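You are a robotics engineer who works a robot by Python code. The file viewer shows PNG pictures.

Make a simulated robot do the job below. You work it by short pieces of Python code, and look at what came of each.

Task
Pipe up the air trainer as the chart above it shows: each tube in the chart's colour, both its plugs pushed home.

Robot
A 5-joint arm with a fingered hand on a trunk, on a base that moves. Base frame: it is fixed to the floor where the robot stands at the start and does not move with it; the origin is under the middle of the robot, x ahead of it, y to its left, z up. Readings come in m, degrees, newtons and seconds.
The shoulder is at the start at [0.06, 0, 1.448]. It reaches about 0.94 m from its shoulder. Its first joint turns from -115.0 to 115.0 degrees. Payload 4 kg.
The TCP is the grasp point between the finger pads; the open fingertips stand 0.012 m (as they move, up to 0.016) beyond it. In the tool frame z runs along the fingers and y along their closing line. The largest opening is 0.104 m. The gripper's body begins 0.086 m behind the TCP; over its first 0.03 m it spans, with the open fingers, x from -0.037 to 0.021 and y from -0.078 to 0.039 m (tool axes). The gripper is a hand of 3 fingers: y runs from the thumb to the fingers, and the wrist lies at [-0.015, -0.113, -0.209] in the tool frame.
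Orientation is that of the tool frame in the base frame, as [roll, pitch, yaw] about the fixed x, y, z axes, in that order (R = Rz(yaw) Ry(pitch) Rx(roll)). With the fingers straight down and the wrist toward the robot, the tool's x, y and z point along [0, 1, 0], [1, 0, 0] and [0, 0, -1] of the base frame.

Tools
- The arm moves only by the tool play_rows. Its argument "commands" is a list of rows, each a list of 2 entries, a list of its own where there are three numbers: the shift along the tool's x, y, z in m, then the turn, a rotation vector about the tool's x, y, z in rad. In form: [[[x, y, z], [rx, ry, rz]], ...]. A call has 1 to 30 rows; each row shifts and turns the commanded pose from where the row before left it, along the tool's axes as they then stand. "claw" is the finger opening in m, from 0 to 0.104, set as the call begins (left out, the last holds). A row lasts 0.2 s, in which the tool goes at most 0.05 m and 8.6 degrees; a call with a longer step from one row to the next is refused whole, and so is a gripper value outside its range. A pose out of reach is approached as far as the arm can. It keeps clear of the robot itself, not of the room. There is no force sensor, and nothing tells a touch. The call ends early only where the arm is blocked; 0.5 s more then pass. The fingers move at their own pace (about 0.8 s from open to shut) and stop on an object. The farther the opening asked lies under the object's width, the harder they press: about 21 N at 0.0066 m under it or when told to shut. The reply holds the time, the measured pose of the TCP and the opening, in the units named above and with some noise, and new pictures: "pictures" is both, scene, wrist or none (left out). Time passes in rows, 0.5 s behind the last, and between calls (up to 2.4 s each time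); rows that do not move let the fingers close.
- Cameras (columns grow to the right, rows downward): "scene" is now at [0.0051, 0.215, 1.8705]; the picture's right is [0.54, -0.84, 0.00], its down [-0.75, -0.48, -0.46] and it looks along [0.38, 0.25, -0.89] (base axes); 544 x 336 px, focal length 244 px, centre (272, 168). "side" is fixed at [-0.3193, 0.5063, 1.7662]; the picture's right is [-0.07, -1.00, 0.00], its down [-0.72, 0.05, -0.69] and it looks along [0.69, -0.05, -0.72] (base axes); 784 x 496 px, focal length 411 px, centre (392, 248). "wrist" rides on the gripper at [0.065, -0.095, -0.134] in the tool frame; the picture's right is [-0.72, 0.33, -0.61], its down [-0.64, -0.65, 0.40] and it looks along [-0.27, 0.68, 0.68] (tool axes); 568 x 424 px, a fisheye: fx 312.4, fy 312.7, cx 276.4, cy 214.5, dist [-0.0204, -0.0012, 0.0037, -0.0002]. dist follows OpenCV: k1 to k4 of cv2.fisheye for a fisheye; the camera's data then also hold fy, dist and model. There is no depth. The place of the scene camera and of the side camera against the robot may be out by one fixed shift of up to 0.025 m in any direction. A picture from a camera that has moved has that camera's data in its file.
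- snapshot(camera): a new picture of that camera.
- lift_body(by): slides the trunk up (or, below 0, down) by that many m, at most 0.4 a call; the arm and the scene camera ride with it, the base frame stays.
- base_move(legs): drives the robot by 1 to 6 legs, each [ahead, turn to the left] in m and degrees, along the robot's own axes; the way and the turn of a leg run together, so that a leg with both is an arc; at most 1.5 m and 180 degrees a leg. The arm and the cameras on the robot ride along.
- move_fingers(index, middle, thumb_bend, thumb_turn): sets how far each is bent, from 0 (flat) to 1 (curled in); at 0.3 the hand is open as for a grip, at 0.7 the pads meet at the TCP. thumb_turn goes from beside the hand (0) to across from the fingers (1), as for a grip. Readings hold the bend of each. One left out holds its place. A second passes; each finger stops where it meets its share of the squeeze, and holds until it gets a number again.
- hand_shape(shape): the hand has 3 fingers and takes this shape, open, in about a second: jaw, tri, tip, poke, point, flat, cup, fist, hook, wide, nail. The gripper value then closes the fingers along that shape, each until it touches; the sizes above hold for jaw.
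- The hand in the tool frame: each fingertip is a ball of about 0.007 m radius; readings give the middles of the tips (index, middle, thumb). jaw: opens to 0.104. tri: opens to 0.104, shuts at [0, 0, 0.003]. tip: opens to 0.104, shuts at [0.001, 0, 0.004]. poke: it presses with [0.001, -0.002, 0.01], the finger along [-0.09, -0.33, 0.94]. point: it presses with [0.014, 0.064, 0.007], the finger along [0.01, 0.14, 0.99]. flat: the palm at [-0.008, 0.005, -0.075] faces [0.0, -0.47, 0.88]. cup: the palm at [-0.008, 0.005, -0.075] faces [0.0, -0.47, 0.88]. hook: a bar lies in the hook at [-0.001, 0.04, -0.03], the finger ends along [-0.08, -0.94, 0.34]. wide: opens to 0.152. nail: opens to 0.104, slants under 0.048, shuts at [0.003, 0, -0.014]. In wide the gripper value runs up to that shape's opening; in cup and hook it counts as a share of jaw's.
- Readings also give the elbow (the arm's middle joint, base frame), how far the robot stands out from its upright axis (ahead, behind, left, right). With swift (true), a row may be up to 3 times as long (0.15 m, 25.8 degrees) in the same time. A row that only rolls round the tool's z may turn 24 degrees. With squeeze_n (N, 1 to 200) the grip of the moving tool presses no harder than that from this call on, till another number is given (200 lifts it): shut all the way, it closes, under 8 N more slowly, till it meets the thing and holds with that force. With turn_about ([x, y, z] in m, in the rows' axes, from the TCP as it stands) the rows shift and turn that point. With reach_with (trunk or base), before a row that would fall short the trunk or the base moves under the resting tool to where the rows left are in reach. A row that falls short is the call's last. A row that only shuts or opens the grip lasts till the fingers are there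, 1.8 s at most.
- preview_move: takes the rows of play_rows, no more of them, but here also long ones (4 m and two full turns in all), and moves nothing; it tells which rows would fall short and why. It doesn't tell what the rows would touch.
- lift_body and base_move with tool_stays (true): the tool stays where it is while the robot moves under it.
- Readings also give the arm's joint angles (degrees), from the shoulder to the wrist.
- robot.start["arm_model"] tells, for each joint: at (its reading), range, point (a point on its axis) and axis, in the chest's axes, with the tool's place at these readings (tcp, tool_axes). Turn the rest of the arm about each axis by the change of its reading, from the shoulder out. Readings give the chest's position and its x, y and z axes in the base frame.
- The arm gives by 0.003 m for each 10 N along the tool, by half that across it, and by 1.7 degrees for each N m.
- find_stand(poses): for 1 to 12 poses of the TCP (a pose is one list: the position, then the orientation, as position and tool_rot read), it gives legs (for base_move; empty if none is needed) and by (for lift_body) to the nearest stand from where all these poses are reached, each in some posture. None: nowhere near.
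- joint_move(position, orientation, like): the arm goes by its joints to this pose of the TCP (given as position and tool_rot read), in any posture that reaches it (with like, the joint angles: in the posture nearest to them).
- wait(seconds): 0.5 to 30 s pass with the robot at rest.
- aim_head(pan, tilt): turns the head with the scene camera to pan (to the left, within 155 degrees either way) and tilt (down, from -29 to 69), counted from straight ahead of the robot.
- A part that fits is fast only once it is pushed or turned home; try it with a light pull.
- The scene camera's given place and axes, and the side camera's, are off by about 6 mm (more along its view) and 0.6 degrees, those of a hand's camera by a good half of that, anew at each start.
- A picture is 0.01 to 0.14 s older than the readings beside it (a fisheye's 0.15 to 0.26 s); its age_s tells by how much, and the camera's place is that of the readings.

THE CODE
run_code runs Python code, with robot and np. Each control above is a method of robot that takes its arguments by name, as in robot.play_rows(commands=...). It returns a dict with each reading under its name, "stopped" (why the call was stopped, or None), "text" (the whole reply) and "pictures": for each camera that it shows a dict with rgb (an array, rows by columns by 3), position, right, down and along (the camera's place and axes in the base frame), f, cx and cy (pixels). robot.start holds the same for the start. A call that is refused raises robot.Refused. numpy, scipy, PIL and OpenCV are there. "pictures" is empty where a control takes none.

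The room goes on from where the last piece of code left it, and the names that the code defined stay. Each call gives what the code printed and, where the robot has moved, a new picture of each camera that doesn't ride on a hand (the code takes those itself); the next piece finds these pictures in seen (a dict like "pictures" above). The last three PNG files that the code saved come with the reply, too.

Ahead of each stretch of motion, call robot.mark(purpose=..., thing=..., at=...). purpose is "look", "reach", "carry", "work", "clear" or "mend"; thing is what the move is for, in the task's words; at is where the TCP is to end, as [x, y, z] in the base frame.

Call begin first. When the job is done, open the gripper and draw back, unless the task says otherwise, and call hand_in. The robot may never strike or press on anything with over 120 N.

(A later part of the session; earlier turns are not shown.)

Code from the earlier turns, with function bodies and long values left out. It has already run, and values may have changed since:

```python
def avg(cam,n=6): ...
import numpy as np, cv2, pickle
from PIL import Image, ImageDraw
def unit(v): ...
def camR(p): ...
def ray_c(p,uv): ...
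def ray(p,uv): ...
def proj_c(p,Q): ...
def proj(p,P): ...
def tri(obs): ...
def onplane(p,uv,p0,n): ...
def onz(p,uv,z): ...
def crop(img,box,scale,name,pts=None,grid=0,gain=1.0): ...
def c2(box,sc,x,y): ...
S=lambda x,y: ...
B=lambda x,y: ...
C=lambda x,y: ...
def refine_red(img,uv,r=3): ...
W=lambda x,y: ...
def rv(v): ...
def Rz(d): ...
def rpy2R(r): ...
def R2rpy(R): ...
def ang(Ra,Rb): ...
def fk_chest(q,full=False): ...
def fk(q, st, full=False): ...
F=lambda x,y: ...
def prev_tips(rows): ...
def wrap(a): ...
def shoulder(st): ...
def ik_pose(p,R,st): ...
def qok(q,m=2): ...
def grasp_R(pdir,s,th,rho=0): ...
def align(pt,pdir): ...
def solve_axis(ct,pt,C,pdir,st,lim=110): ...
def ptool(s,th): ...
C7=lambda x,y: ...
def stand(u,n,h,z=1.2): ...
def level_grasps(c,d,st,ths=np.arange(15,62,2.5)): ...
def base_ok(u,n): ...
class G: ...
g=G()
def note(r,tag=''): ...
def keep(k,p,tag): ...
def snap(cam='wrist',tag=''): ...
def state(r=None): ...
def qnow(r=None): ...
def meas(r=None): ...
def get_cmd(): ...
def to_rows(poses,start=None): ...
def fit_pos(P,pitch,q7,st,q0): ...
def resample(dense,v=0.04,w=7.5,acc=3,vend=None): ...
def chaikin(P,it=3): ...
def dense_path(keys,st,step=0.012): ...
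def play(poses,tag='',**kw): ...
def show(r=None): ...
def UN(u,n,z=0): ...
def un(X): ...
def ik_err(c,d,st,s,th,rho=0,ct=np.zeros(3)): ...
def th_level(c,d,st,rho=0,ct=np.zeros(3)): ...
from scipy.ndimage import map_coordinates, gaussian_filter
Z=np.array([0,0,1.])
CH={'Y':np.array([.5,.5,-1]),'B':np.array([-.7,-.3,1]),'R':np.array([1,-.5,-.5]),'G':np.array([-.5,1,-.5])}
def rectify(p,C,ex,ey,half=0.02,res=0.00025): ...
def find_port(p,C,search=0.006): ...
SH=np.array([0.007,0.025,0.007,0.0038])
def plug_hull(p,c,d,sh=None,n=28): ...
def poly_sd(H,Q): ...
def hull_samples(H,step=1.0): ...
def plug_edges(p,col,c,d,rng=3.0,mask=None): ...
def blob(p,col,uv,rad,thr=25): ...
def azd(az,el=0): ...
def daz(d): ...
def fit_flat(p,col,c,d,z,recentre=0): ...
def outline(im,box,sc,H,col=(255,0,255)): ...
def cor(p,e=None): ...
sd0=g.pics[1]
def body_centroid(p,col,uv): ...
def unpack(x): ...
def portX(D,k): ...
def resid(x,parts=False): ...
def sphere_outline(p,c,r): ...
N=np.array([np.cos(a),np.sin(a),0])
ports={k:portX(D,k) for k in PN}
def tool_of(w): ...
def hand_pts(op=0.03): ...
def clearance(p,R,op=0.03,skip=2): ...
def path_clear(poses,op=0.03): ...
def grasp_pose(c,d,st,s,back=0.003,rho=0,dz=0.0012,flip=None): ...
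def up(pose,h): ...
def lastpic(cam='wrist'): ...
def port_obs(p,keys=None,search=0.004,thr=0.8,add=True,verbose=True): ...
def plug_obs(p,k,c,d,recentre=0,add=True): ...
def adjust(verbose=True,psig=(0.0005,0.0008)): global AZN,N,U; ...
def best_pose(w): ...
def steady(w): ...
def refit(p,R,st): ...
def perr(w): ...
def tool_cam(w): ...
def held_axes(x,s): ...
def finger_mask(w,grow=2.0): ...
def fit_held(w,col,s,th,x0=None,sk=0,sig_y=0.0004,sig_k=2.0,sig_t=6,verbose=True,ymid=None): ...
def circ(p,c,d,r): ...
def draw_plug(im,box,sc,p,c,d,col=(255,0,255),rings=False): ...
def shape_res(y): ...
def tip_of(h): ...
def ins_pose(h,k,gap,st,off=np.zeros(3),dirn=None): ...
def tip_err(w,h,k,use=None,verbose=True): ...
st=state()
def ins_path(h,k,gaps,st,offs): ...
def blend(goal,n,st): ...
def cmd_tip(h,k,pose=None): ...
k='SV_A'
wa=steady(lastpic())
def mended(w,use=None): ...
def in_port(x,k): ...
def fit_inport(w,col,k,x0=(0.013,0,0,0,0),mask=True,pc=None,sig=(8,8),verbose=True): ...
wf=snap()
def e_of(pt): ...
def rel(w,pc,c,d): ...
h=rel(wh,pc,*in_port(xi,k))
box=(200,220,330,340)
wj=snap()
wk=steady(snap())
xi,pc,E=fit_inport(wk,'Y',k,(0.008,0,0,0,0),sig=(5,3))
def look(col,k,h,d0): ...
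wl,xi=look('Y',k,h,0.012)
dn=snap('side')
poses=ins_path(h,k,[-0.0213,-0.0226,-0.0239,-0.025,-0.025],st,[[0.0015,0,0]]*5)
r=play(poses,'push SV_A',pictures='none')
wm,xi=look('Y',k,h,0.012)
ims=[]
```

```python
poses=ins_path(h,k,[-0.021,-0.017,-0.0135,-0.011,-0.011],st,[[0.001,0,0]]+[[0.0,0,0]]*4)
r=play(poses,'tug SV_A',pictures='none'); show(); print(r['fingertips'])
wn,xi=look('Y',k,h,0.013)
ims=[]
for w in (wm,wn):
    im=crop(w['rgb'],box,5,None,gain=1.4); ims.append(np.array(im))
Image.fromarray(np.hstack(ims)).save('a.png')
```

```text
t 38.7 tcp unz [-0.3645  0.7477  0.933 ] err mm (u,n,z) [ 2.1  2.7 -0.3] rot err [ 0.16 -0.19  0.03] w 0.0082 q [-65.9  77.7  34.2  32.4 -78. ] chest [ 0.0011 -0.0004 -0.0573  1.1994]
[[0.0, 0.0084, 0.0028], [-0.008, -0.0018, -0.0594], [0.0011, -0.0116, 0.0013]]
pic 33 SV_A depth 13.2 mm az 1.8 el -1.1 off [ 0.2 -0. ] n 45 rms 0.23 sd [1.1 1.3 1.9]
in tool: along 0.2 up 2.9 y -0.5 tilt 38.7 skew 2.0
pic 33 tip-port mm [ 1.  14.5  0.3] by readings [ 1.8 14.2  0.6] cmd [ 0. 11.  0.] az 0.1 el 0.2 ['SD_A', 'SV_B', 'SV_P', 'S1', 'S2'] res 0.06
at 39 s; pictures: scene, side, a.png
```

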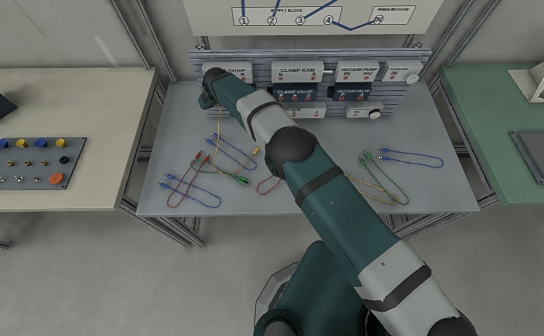

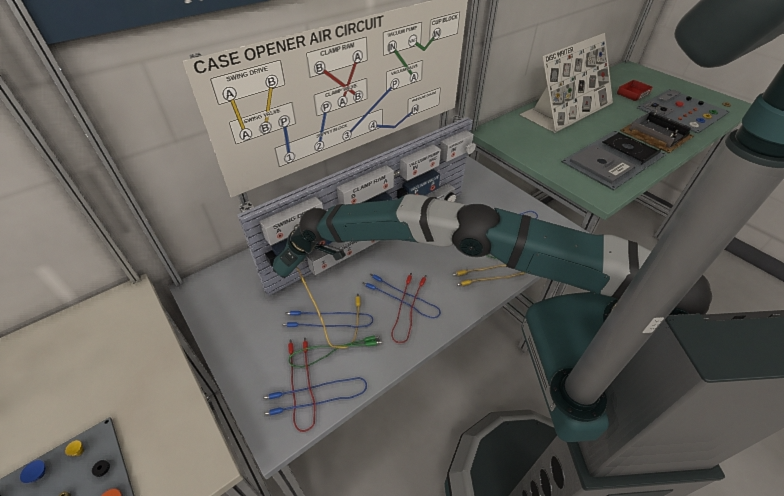

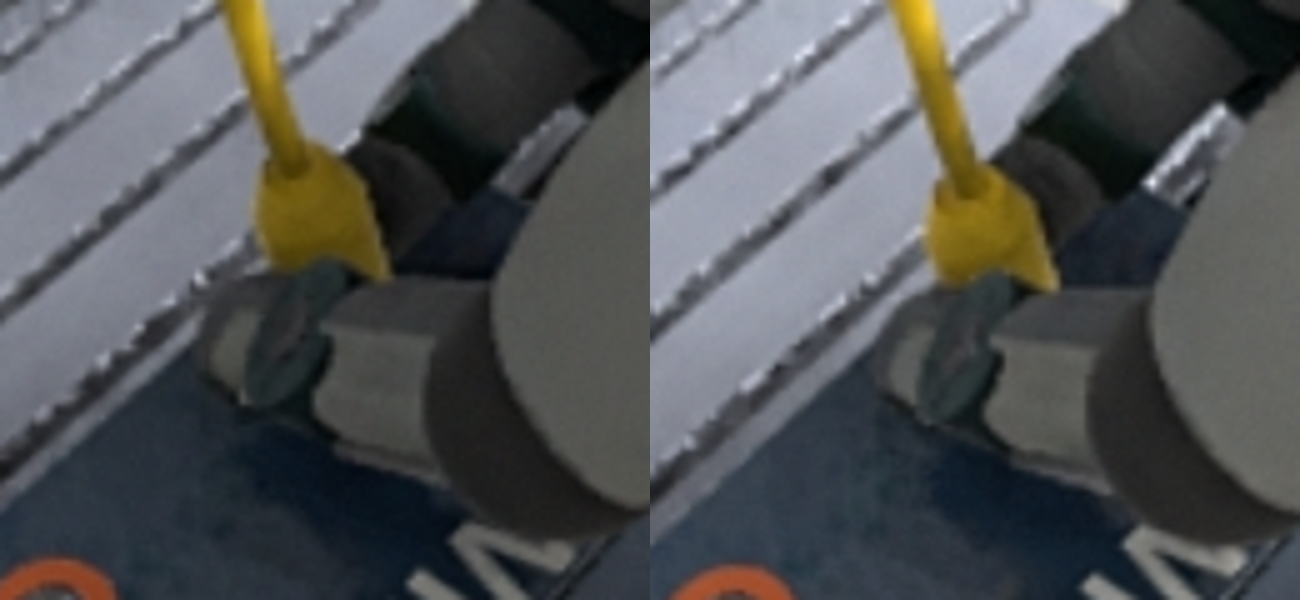

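```python
e_w=g.cmd[1]@e_of(h[1]); p0=g.cmd[0]
k1=refit(p0+0.018*e_w-0.002*N,g.cmd[1],st); k2=refit(p0+0.045*e_w-0.03*N,g.cmd[1],st)
robot.mark(purpose='clear',thing='yellow plug in swing valve A',at=[float(v) for v in k2[0]])
poses=[g.cmd]*2+resample(dense_path([g.cmd,k1,k2],st,0.004),v=0.014,acc=3,vend=2); print(len(poses),path_clear(poses))
r=play(poses,'off SV_A',claw=0.026,pictures='none'); show()
wo=steady(snap()); xi,pc,E=fit_inport(wo,'Y',k,(0.013,0,0,0,0),sig=(4,4))
uv=proj(pc,ports[k]); box=[int(uv[0])-55,int(uv[1])-65,int(uv[0])+45,int(uv[1])+35]
im=crop(wo['rgb'],box,7,None,gain=1.5); im2=im.copy(); draw_plug(im,box,7,pc,*in_port(xi,k)); outline(im,box,7,circ(pc,ports[k],N,0.00875),(0,255,0))
Image.fromarray(np.hstack([np.array(im),np.array(im2)])).save('a.png')
dn=snap('side'); crop(dn['rgb'],(250,215,420,440),5.5,'b.png',gain=1.4)
```

```text
8 min clearance table 0.145 panel 0.013
t 41.5 tcp unz [-0.3843  0.715   0.9752] err mm (u,n,z) [-0.1  0.   0.5] rot err [ 0.   -0.02  0.14] w 0.0275 q [-68.2  67.8  46.8  30.  -75.7] chest [-0.0006  0.0004  0.      1.1995]
pic 34 SV_A depth 12.6 mm az -4.4 el 6.4 off [2.  3.8] n 92 rms 0.48 sd [1.9 0.9 1.7]
at 41 s; pictures: scene, side, a.png, b.png
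```

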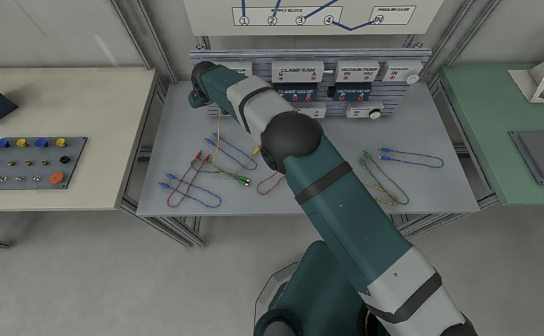

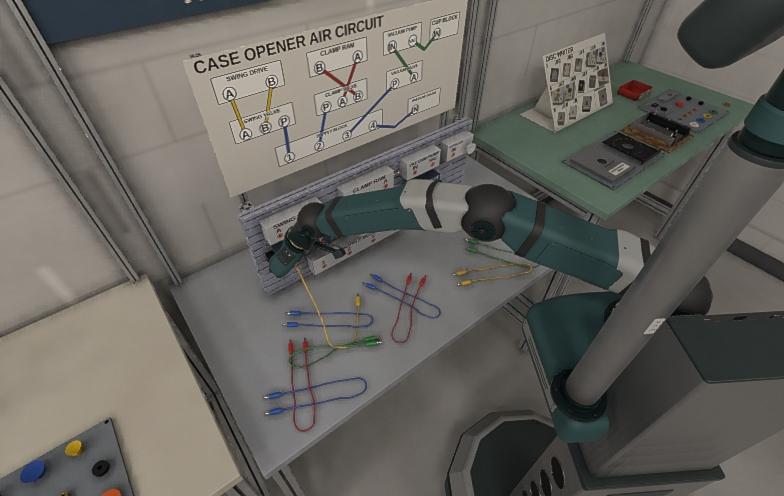

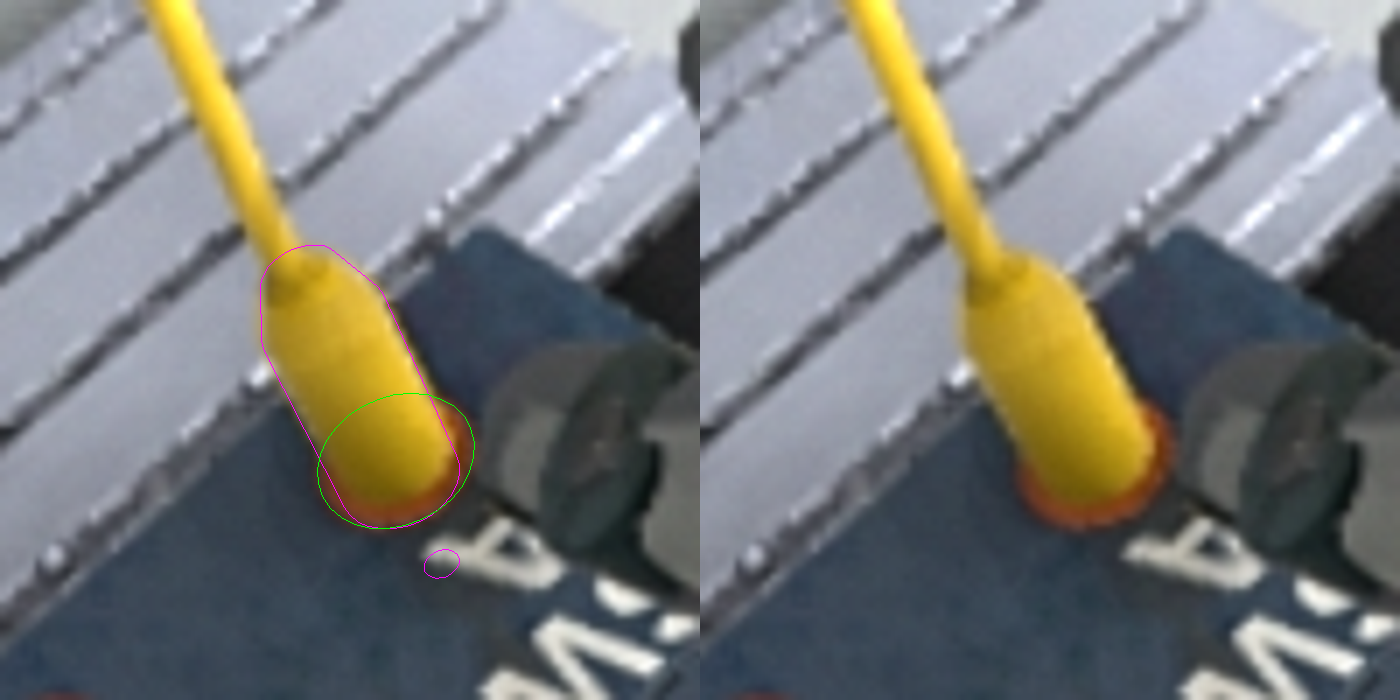

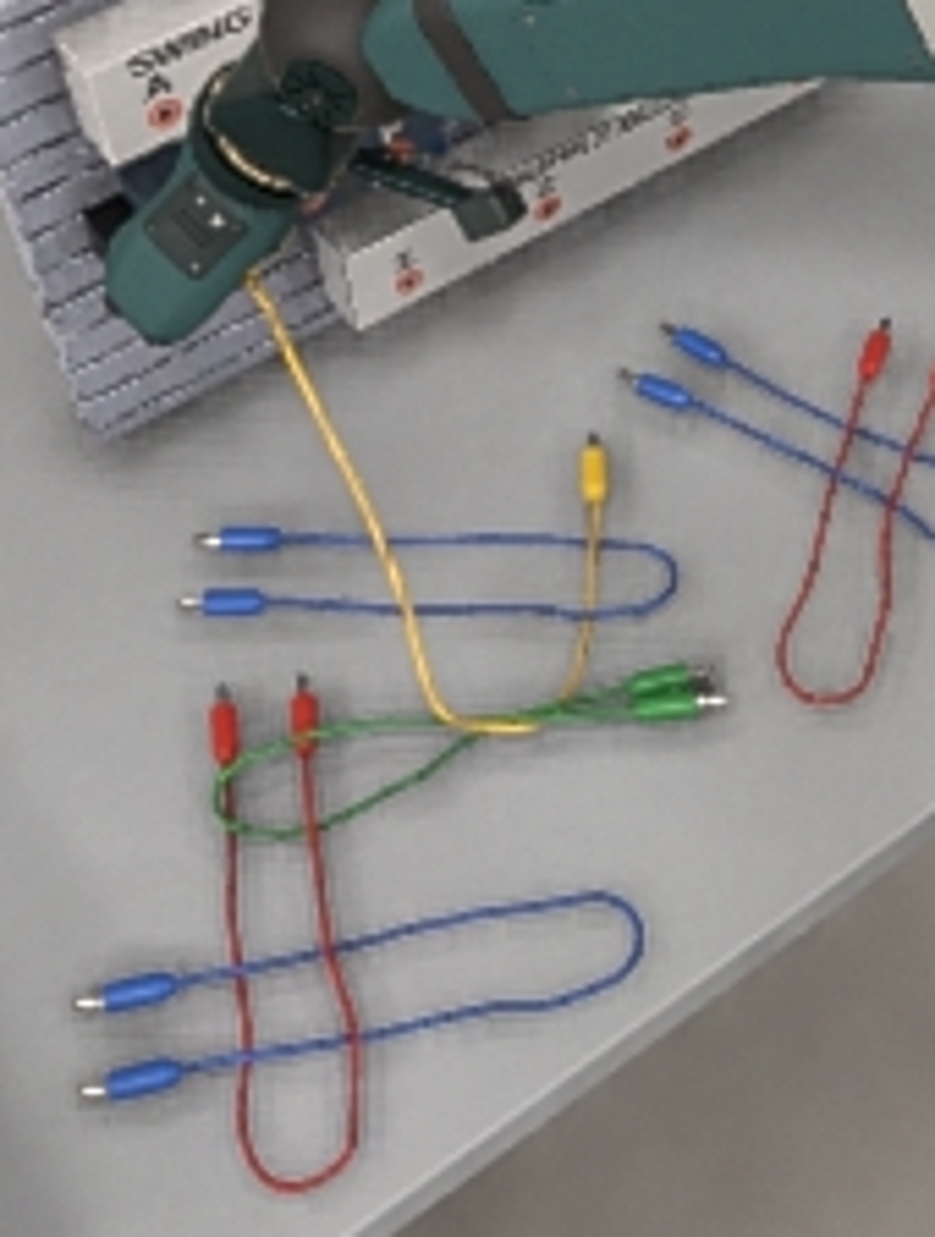

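```python
s4=open('lib4.py').read().replace("'Y':np.array([.5,.5,-1])","'Y':np.array([-.35,1.35,-1])").replace("'R':np.array([1,-.5,-.5])","'R':np.array([1,-1.8,.8])"); open('lib4.py','w').write(s4); exec(s4); SH[:]=[0.0065,0.024,0.0065,0.0041]
xi,pc,E=fit_inport(wo,'Y',k,(0.013,0,0,0,0),sig=(4,4))
for w in (wa,wf,wj,wk,wm,wn,wo): port_obs(w,verbose=False)
adjust(psig=(0.0006,0.0007))
xi,pc,E=fit_inport(wo,'Y',k,(0.013,0,0,0,0),sig=(4,4))
sn=snap('scene')
src=r'''
def chroma(p,col): return gaussian_filter(np.asarray(p['rgb'],float)@CH[col],0.7)
def ridge(p,col,uv,r=3):
    S=chroma(p,col); u0,v0=np.round(uv).astype(int); w=S[v0-r:v0+r+1,u0-r:u0+r+1]; w=np.clip(w-0.6*w.max(),0,None); yy,xx=np.mgrid[v0-r:v0+r+1,u0-r:u0+r+1]
    return np.array([(w*xx).sum(),(w*yy).sum()])/w.sum()
def depth_by(p,uv,others,col,zr):
    zs=np.arange(zr[0],zr[1],0.0005); X=np.array([onz(p,uv,z) for z in zs]); out=[]
    for o in others:
        q=proj(o,X); v=map_coordinates(chroma(o,col),[q[:,1],q[:,0]],order=1); w=np.clip(v-0.6*v.max(),0,None)
        out.append(((w@X)/w.sum() if v.max()>8 else X[0]*np.nan,v.max()))
    return out
'''
open('lib12.py','w').write(src); exec(src)
Cc=lambda x,y:c2((250,215),5.5,x,y)
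for xy in [(270,312),(300,370),(340,455),(375,520),(398,585),(412,645),(428,700),(450,722),(490,728),(525,728)]:
    uv=ridge(dn,'Y',Cc(*xy),2); R_=depth_by(cor(dn),uv,[cor(sn),cor(wo)],'Y',(0.78,0.95)); print(xy,[(un(a),round(b)) for a,b in R_])
crop(wo['rgb'],(0,0,568,424),2,'a.png'); crop(sn['rgb'],(160,90,320,215),7,'b.png',gain=1.3)
```

```text
pic 34 SV_A depth 12.7 mm az -0.0 el 0.1 off [0.1 0.8] n 96 rms 0.23 sd [1.1 0.5 1. ]
rms 0.61 wrist [-1.1 -1.1 -3.7 -4.7 -1.2 -3. ] +- [0.4 0.5 0.8 1.9 0.8 1. ]
az 33.80 n0 0.7636+-0.0009 rows [0.8383 0.9334 1.0285] zp 0.7868+-0.0007 S1 u -0.2712 pic rms [0.57 0.81 0.63 0.31 0.4  0.39]
pic 34 SV_A depth 12.6 mm az -0.0 el 0.2 off [0.1 0.9] n 96 rms 0.24 sd [1.1 0.5 1. ]
(270, 312) [(array([nan, nan, nan]), 8), (array([-0.3679,  0.7135,  0.9329]), 87)]
(300, 370) [(array([-0.3714,  0.6831,  0.9173]), 14), (array([-0.3724,  0.6803,  0.9208]), 93)]
(340, 455) [(array([-0.3747,  0.644 ,  0.896 ]), 24), (array([-0.3753,  0.6424,  0.8981]), 92)]
(375, 520) [(array([-0.3773,  0.6135,  0.8775]), 16), (array([-0.3781,  0.6113,  0.8807]), 105)]
(398, 585) [(array([-0.3828,  0.5833,  0.8647]), 21), (array([-0.383 ,  0.5826,  0.8658]), 91)]
(412, 645) [(array([-0.4001,  0.5323,  0.8924]), 17), (array([-0.3921,  0.5526,  0.8591]), 97)]
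(428, 700) [(array([-0.3947,  0.5384,  0.8313]), 18), (array([-0.392 ,  0.5451,  0.8197]), 55)]
(450, 722) [(array([-0.3907,  0.5391,  0.813 ]), 19), (array([-0.3894,  0.5422,  0.8076]), 55)]
(490, 728) [(array([-0.3709,  0.5296,  0.7978]), 25), (array([-0.3725,  0.5262,  0.804 ]), 68)]
(525, 728) [(array([-0.3569,  0.5274,  0.7888]), 26), (array([-0.3587,  0.5237,  0.7956]), 66)]
at 41 s; pictures: a.png, b.png
```

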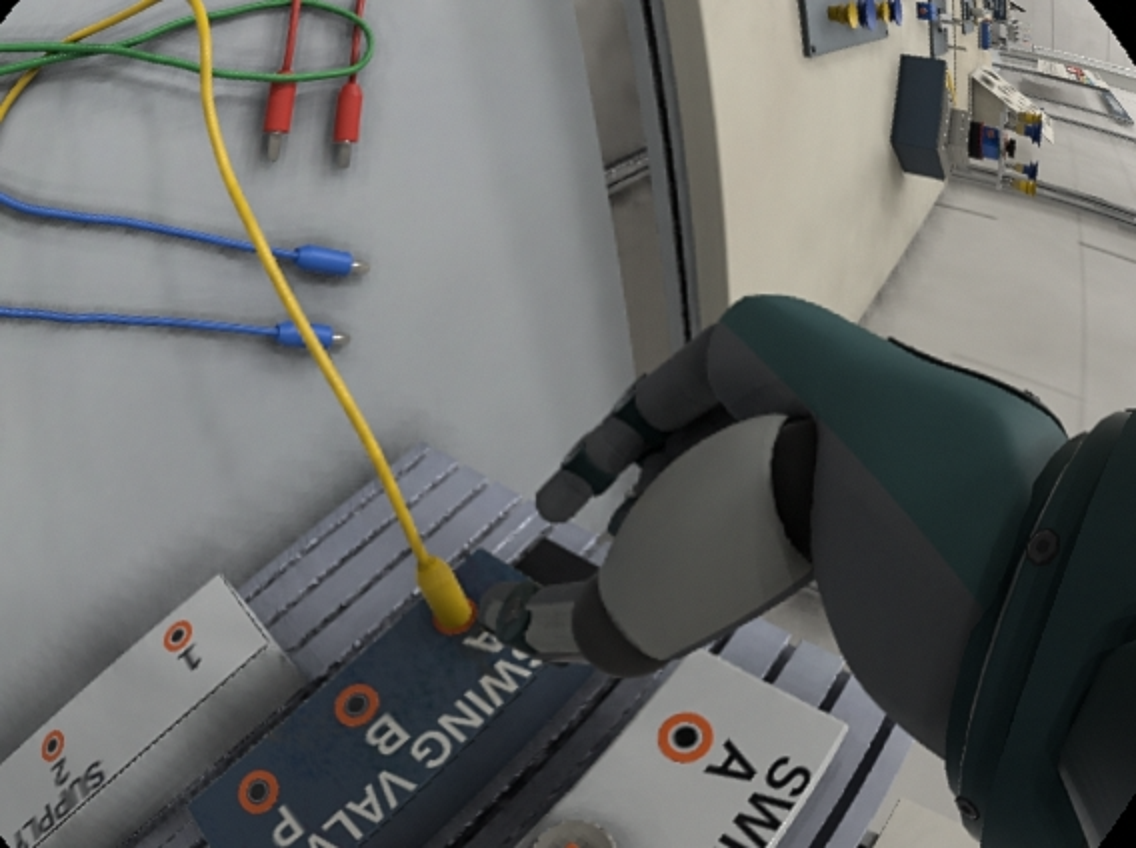

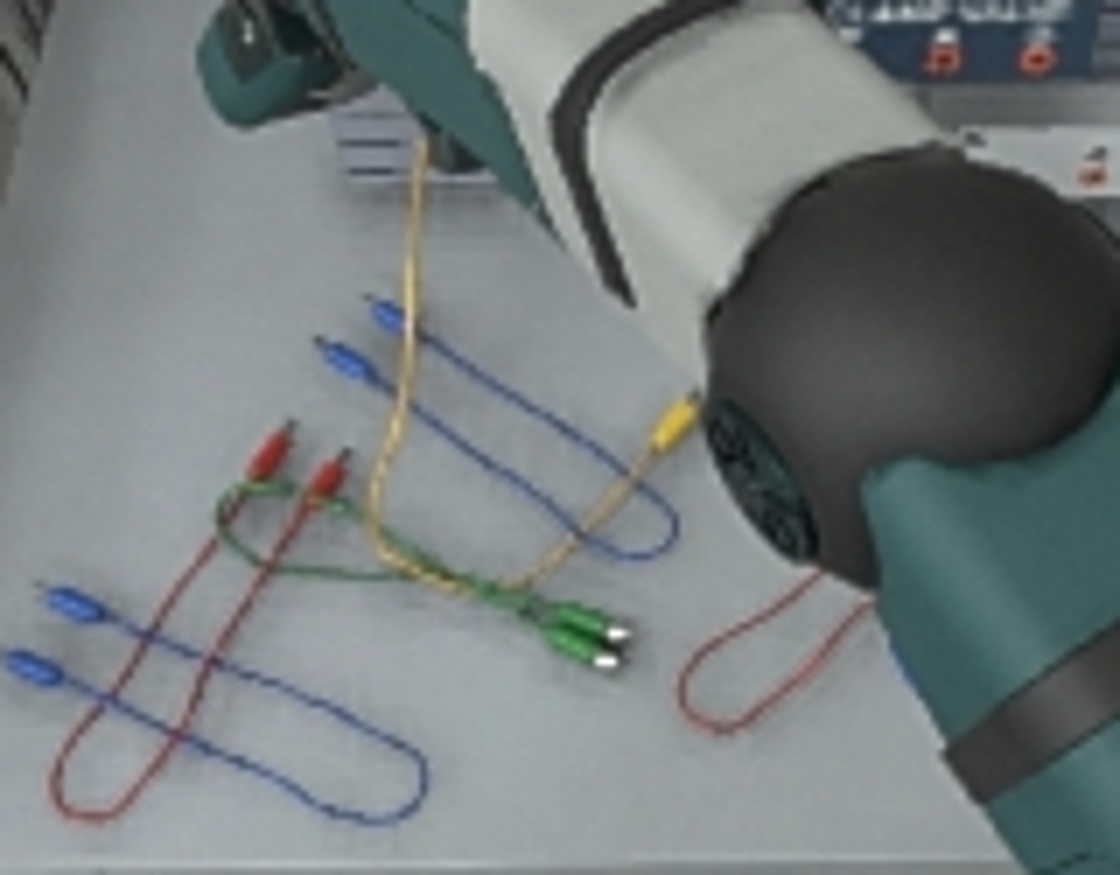

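```python
st=state(); Pt=UN(-0.392,0.547,0.832)
p,R,th,q=grasp_pose(Pt,azd(-5),st,-1,back=0,dz=0); print(th,q)
p=p+0.004*R[:,2]
pre=refit(p-0.03*R[:,2]+0.01*Z,R,st); via=refit(UN(-0.385,0.58,0.96),R,st)
robot.mark(purpose='reach',thing='yellow tube, to draw it from under the green and blue tubes',at=[float(v) for v in p])
poses=resample(dense_path([g.cmd,via,pre],st),v=0.035,acc=2,vend=4); print(len(poses),path_clear(poses))
r=play(poses,'pre tube',claw=0.03,pictures='none'); show()
wp=steady(snap()); dn=snap('side')
im=crop(wp['rgb'],(0,0,568,424),2,None,pts=[(*proj(cor(wp),X),'%d'%i) for i,X in enumerate([Pt,UN(-0.3921,0.5526,0.8591),UN(-0.383,0.5826,0.8658),UN(-0.3894,0.5422,0.8076)])],grid=50); im.save('a.png')
crop(dn['rgb'],(250,215,420,440),4.5,'b.png',gain=1.4)
```

```text
43.61191512064017 [-76.3266  63.6606  96.092  -34.4243 -57.7234]
9 min clearance table 0.088 panel 0.060
t 43.6 tcp unz [-0.3917  0.5268  0.8619] err mm (u,n,z) [ 2.1 -0.3 -1.8] rot err [ 0.03 -0.05  0.19] w 0.0309 q [-77.5  58.4 101.6 -34.8 -57. ] chest [-0.0005  0.0006  0.      1.1995]
at 44 s; pictures: scene, side, a.png, b.png
```

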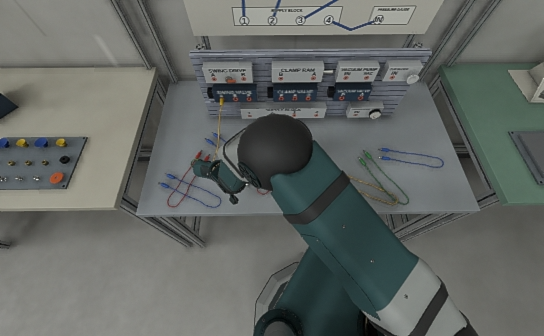

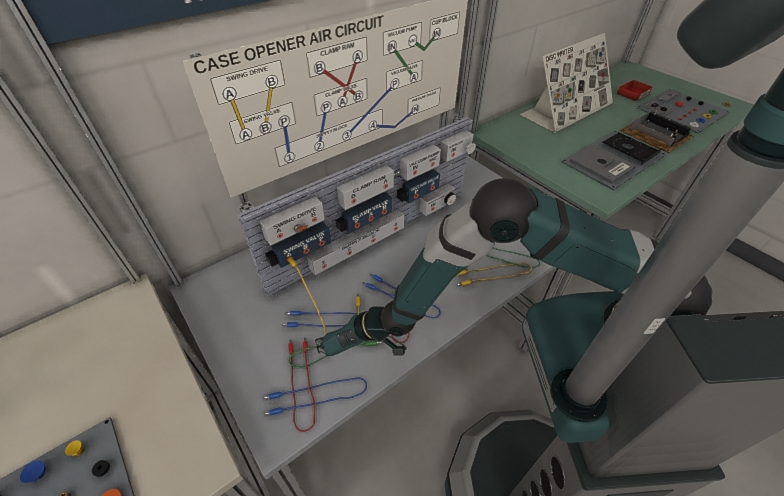

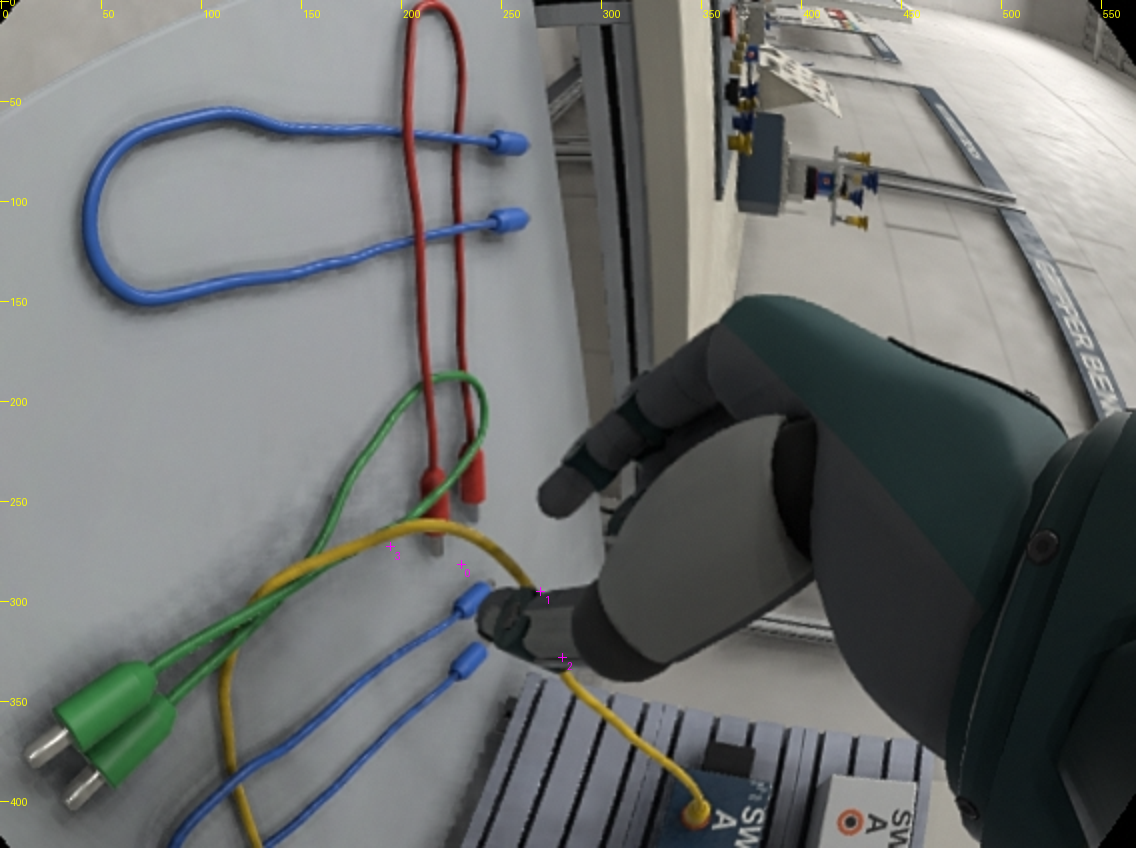

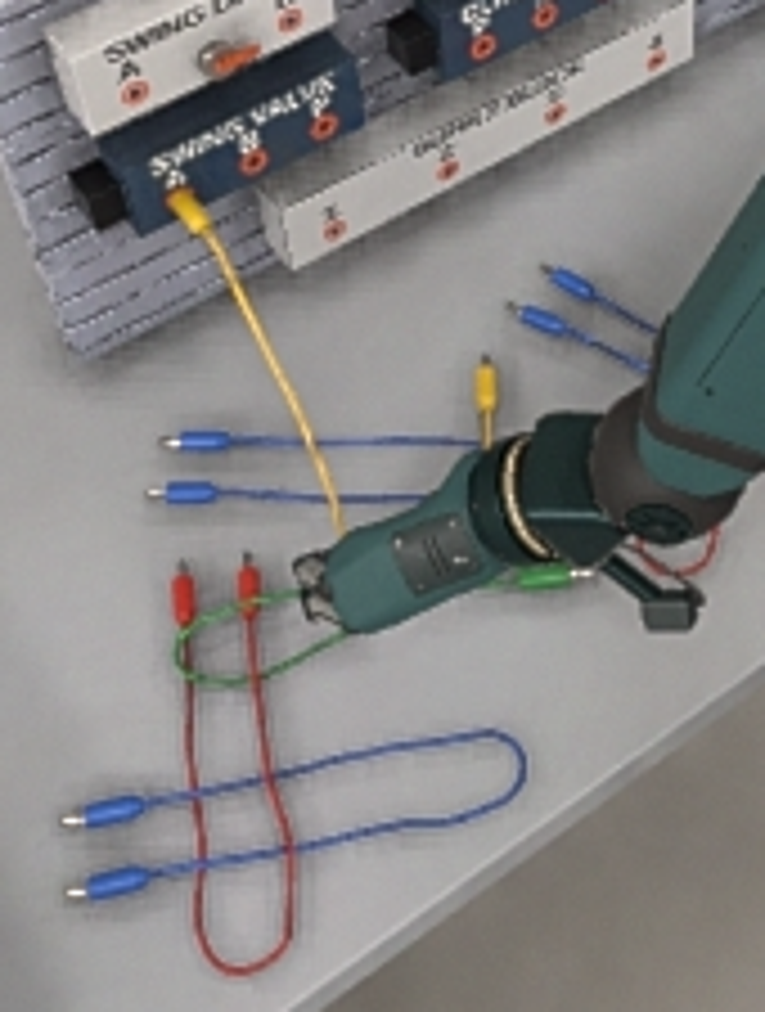

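```python
dprev=g.pics[wo['id']+1]; print(dprev['cam'])
for xy in [(520,575),(495,548),(465,532),(430,526),(390,535),(345,552),(300,569)]:
    uv=ridge(wp,'Y',(xy[0]/2-.5,xy[1]/2-.5),4); pc=cor(wp); dd=ray(pc,uv); ds=np.arange(0.14,0.25,0.0005); X=pc['position']+np.outer(ds,dd); res=[]
    for o in (cor(dprev),cor(wo),cor(sn)):
        q=proj(o,X); v=map_coordinates(chroma(o,'Y'),[q[:,1],q[:,0]],order=1); w=np.clip(v-0.7*v.max(),0,None); res.append((un((w@X)/w.sum()),round(v.max())))
    print(xy,res)
```

```text
side
(520, 575) [(array([-0.3935,  0.5483,  0.8524]), 29), (array([-0.3945,  0.5502,  0.8517]), 103), (array([-0.3696,  0.5016,  0.8696]), 25)]
(495, 548) [(array([-0.3958,  0.5381,  0.8436]), 25), (array([-0.3988,  0.5434,  0.8412]), 114), (array([-0.3873,  0.5228,  0.8504]), 19)]
(465, 532) [(array([-0.3751,  0.4966,  0.8541]), 40), (array([-0.4024,  0.5436,  0.8299]), 113), (array([-0.3951,  0.531 ,  0.8364]), 16)]
(430, 526) [(array([-0.3792,  0.504 ,  0.8397]), 44), (array([-0.4072,  0.5523,  0.8108]), 86), (array([-0.4002,  0.5403,  0.818 ]), 15)]
(390, 535) [(array([-0.3793,  0.5138,  0.8236]), 39), (array([-0.3941,  0.5413,  0.8051]), 65), (array([-0.3936,  0.5405,  0.8057]), 21)]
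(345, 552) [(array([-0.3741,  0.5233,  0.8059]), 41), (array([-0.3763,  0.528 ,  0.8024]), 67), (array([-0.3805,  0.537 ,  0.7956]), 26)]
(300, 569) [(array([-0.3678,  0.5338,  0.7857]), 42), (array([-0.363 ,  0.5218,  0.7957]), 72), (array([-0.369 ,  0.5369,  0.7832]), 23)]
at 44 s; pictures: none, as the robot has not moved
```

```python
Pt=UN(-0.399,0.540,0.831)
p,R,th,q=grasp_pose(Pt,azd(-5),st,-1,back=0,dz=0); goal=refit(p+0.004*R[:,2],R,st)
poses=blend(goal,5,st); print(path_clear(poses))
r=play(poses,'at tube',pictures='none')
r=play([goal],'pinch tube',claw=0.0,squeeze_n=6,pictures='none'); show(); print(r['fingertips'])
wq=steady(snap()); crop(wq['rgb'],(150,180,350,380),4,'a.png',gain=1.3)
```

```text
min clearance table 0.055 panel 0.217
t 46.8 tcp unz [-0.3986  0.5415  0.8321] err mm (u,n,z) [0.3 0.8 1.1] rot err [-0.03 -0.11  0.25] w 0.0 q [-77.   63.9  95.1 -32.8 -56.7] chest [-0.0005  0.0005  0.      1.1995]
[[0.0025, 0.0038, 0.0046], [-0.0092, -0.0036, -0.0474], [-0.0011, -0.005, 0.0038]]
at 48 s; pictures: scene, side, a.png
```

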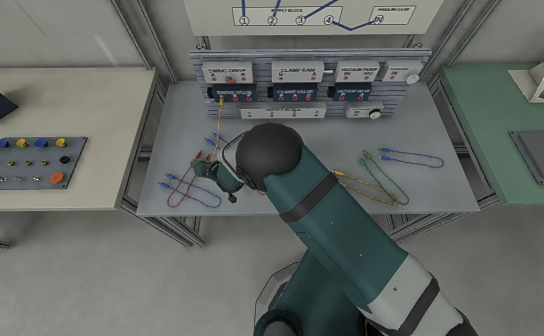

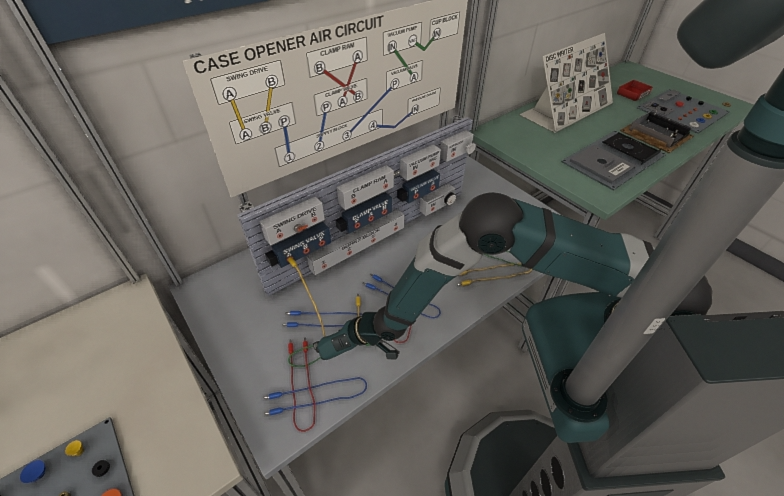

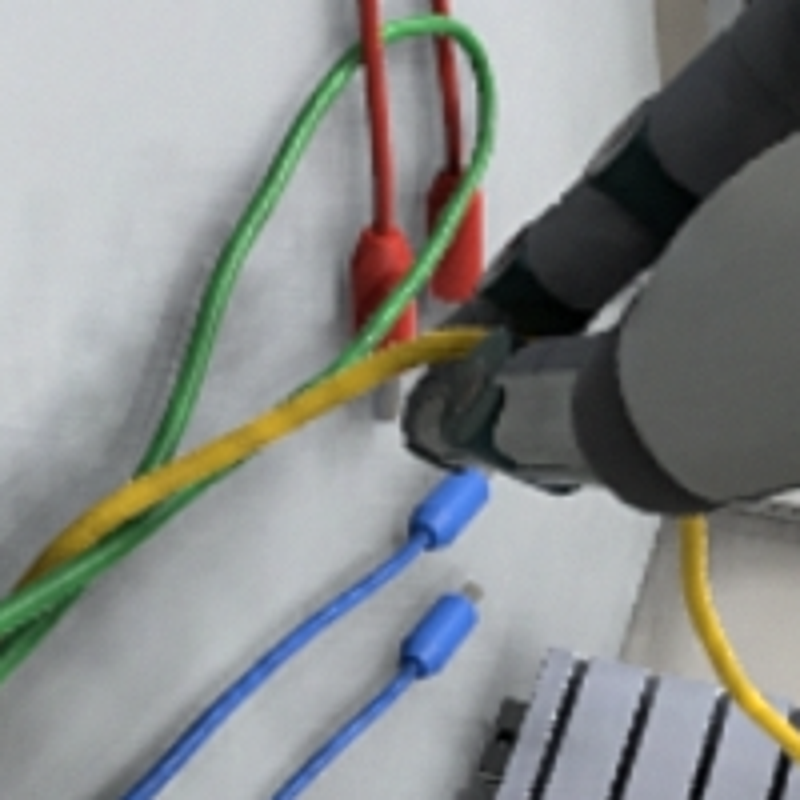

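```python
goal=refit(UN(-0.39,0.535,0.96),g.cmd[1],st)
robot.mark(purpose='work',thing='draw the yellow tube free',at=[float(v) for v in UN(-0.36,0.57,1.06)])
poses=resample(dense_path([g.cmd,goal],st),v=0.025,acc=2,vend=2); print(len(poses))
r=play(poses,'lift tube',pictures='none'); show()
wr=steady(snap()); crop(wr['rgb'],(0,0,568,424),1.8,'a.png',gain=1.1)
dn=snap('side'); crop(dn['rgb'],(250,215,420,440),4.5,'b.png',gain=1.4)
```

```text
7
t 49.6 tcp unz [-0.3902  0.5342  0.9598] err mm (u,n,z) [-0.2 -0.8 -0.2] rot err [-0.02 -0.08  0.19] w 0.0 q [-76.8  44.6 105.9 -24.3 -56.8] chest [-0.0004  0.0005  0.      1.1995]
at 50 s; pictures: scene, side, a.png, b.png
```

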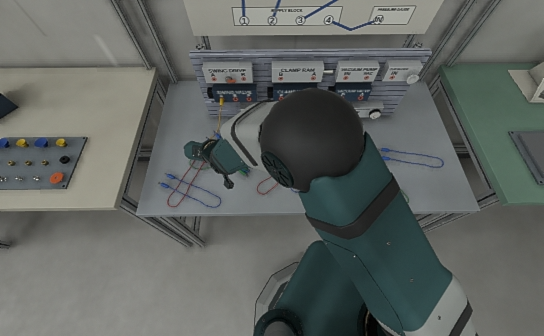

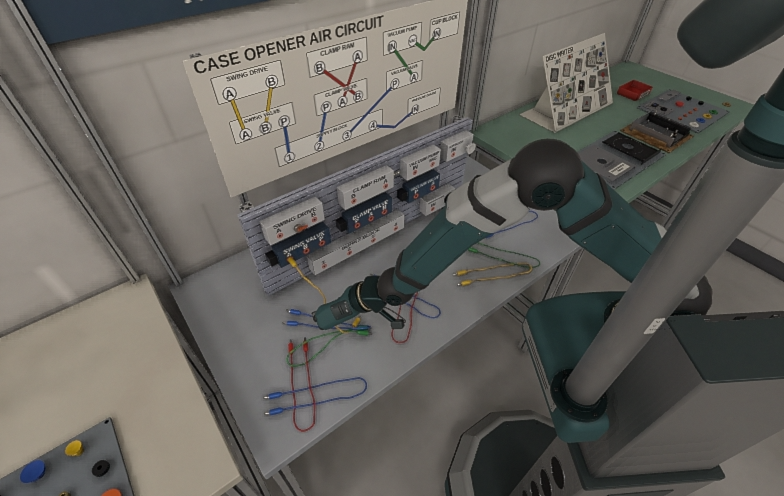

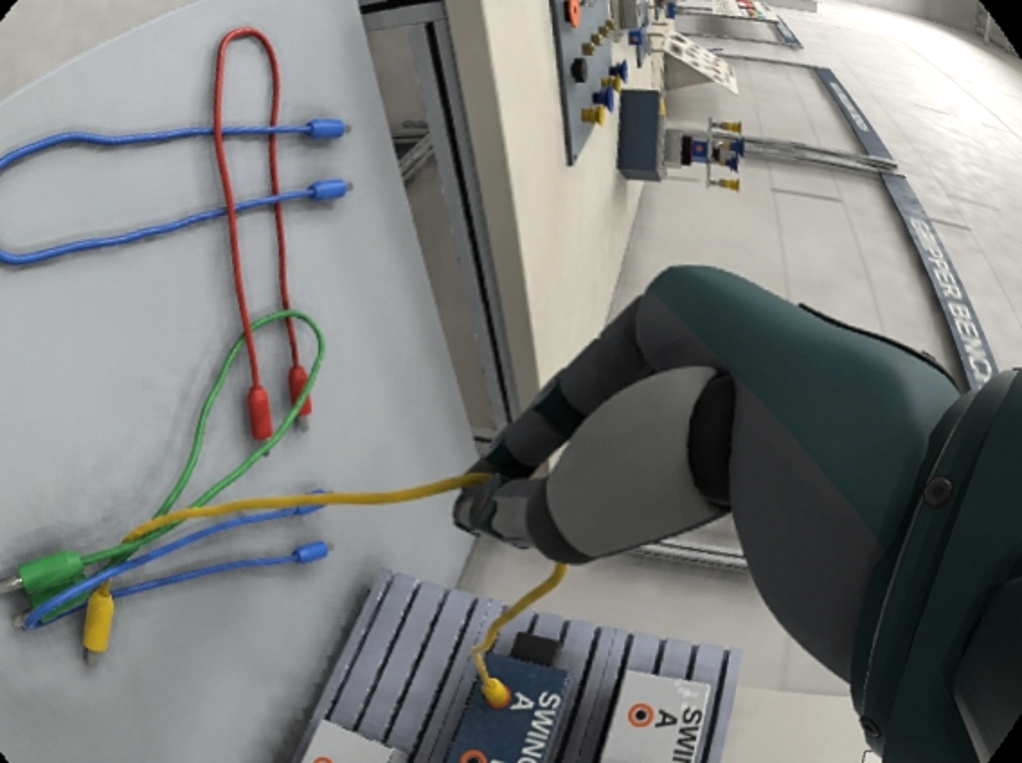

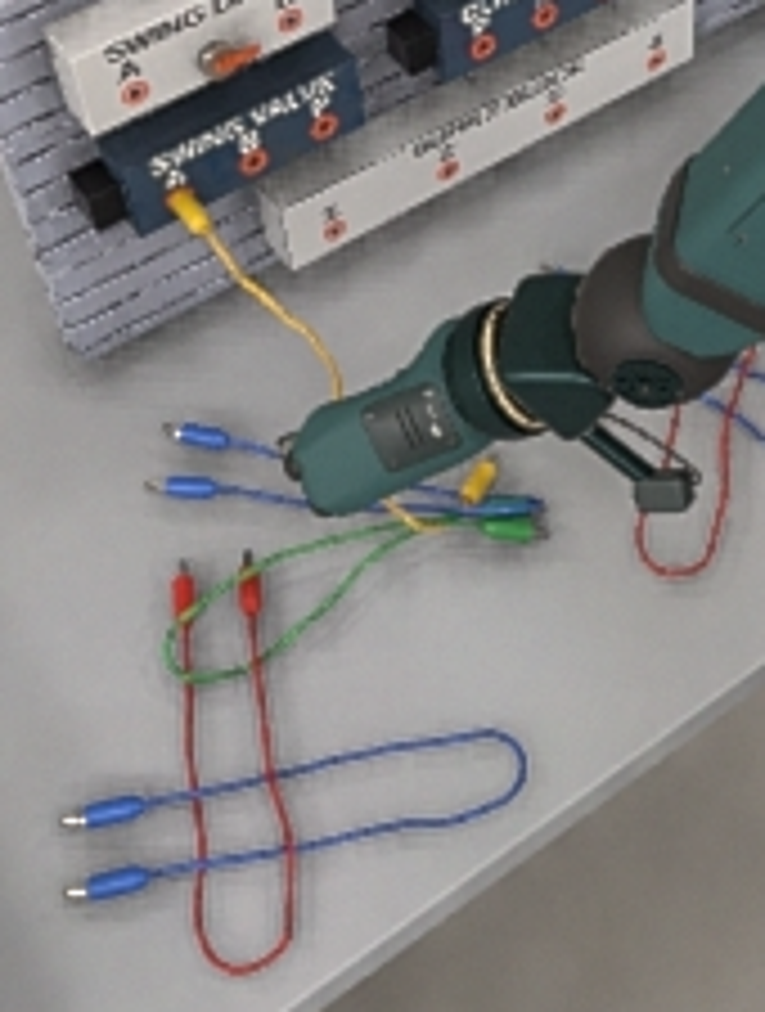

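```python
goal=refit(UN(-0.37,0.58,1.08),g.cmd[1],st); via=refit(UN(-0.385,0.54,1.02),g.cmd[1],st)
poses=resample(dense_path([g.cmd,via,goal],st),v=0.022,acc=2,vend=2); print(len(poses))
r=play(poses,'lift tube',pictures='none'); show()
wr=steady(snap()); crop(wr['rgb'],(0,60,400,424),2.5,'a.png',gain=1.1)
dn=snap('side'); crop(dn['rgb'],(250,215,420,400),5,'b.png',gain=1.4)
```

```text
8
t 51.7 tcp unz [-0.3701  0.5812  1.0807] err mm (u,n,z) [-0.1  1.2  0.7] rot err [-0.11 -0.08  0.02] w 0.0 q [-73.   32.4 101.5  -7.5 -59.9] chest [-0.0003  0.0007  0.      1.1995]
at 54 s; pictures: scene, side, a.png, b.png
```

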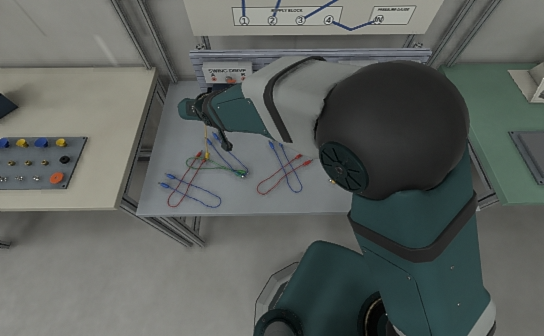

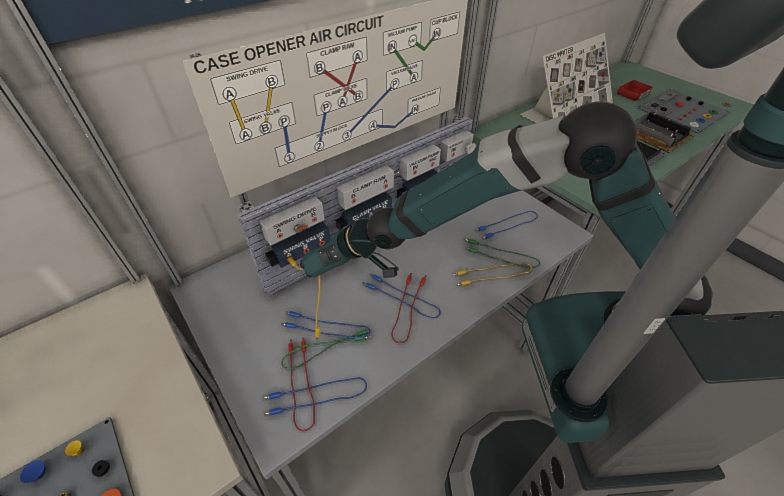

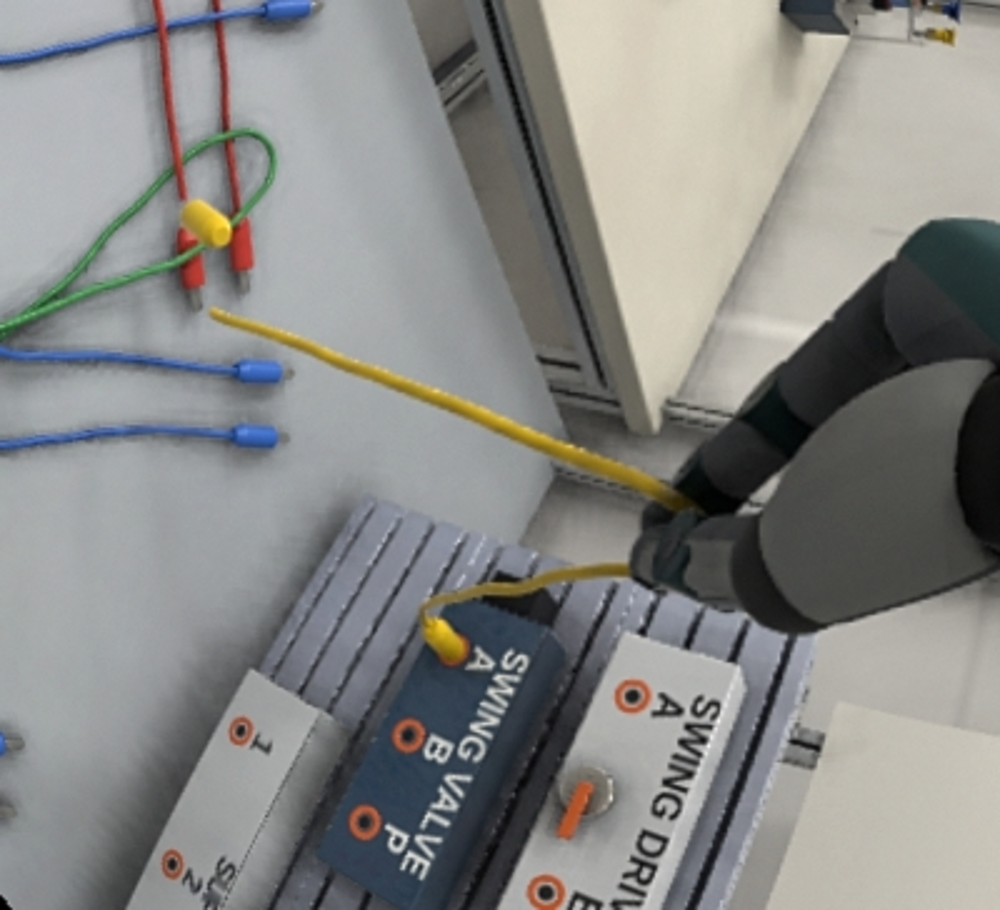

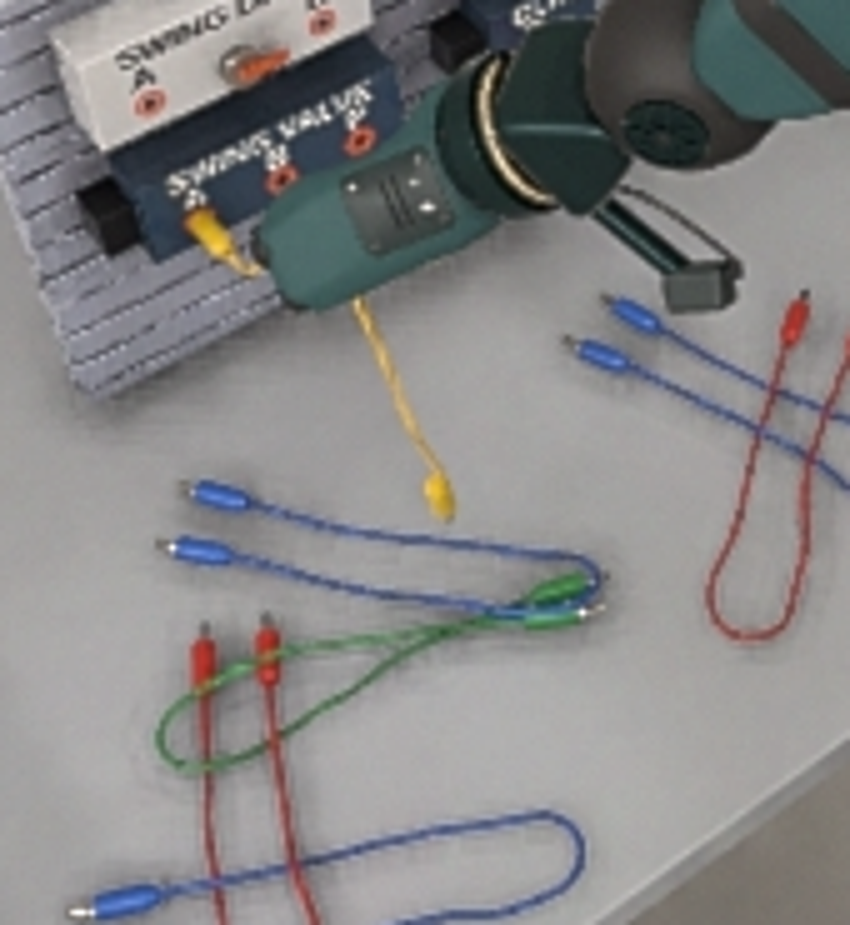

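```python
for i in range(3):
    dn=snap('side'); sn=snap('scene')
    a=blob(dn,'Y',(318,333),22,thr=30); b=blob(sn,'Y',(208,155),10,thr=22)
    print(a,b,[un(tri([(cor(dn),a),(cor(sn),b)])[0])],tri([(cor(dn),a),(cor(sn),b)])[1])
crop(dn['rgb'],(250,215,420,400),4,'b.png',gain=1.4)
```

```text
[330.2736 320.8328] [212.  153.5] [array([-0.3809,  0.5347,  0.9209])] [np.float64(0.0006334828931953165), np.float64(0.0006334828931953063)]
[340.3852 319.1257] [212.8909 153.3081] [array([-0.3681,  0.5093,  0.9542])] [np.float64(0.0056805508672089595), np.float64(0.0056805508672089075)]
[330.714  322.7615] [210.7483 152.6801] [array([-0.3836,  0.5312,  0.9249])] [np.float64(0.004302607195274658), np.float64(0.004302607195274528)]
at 59 s; pictures: b.png
```

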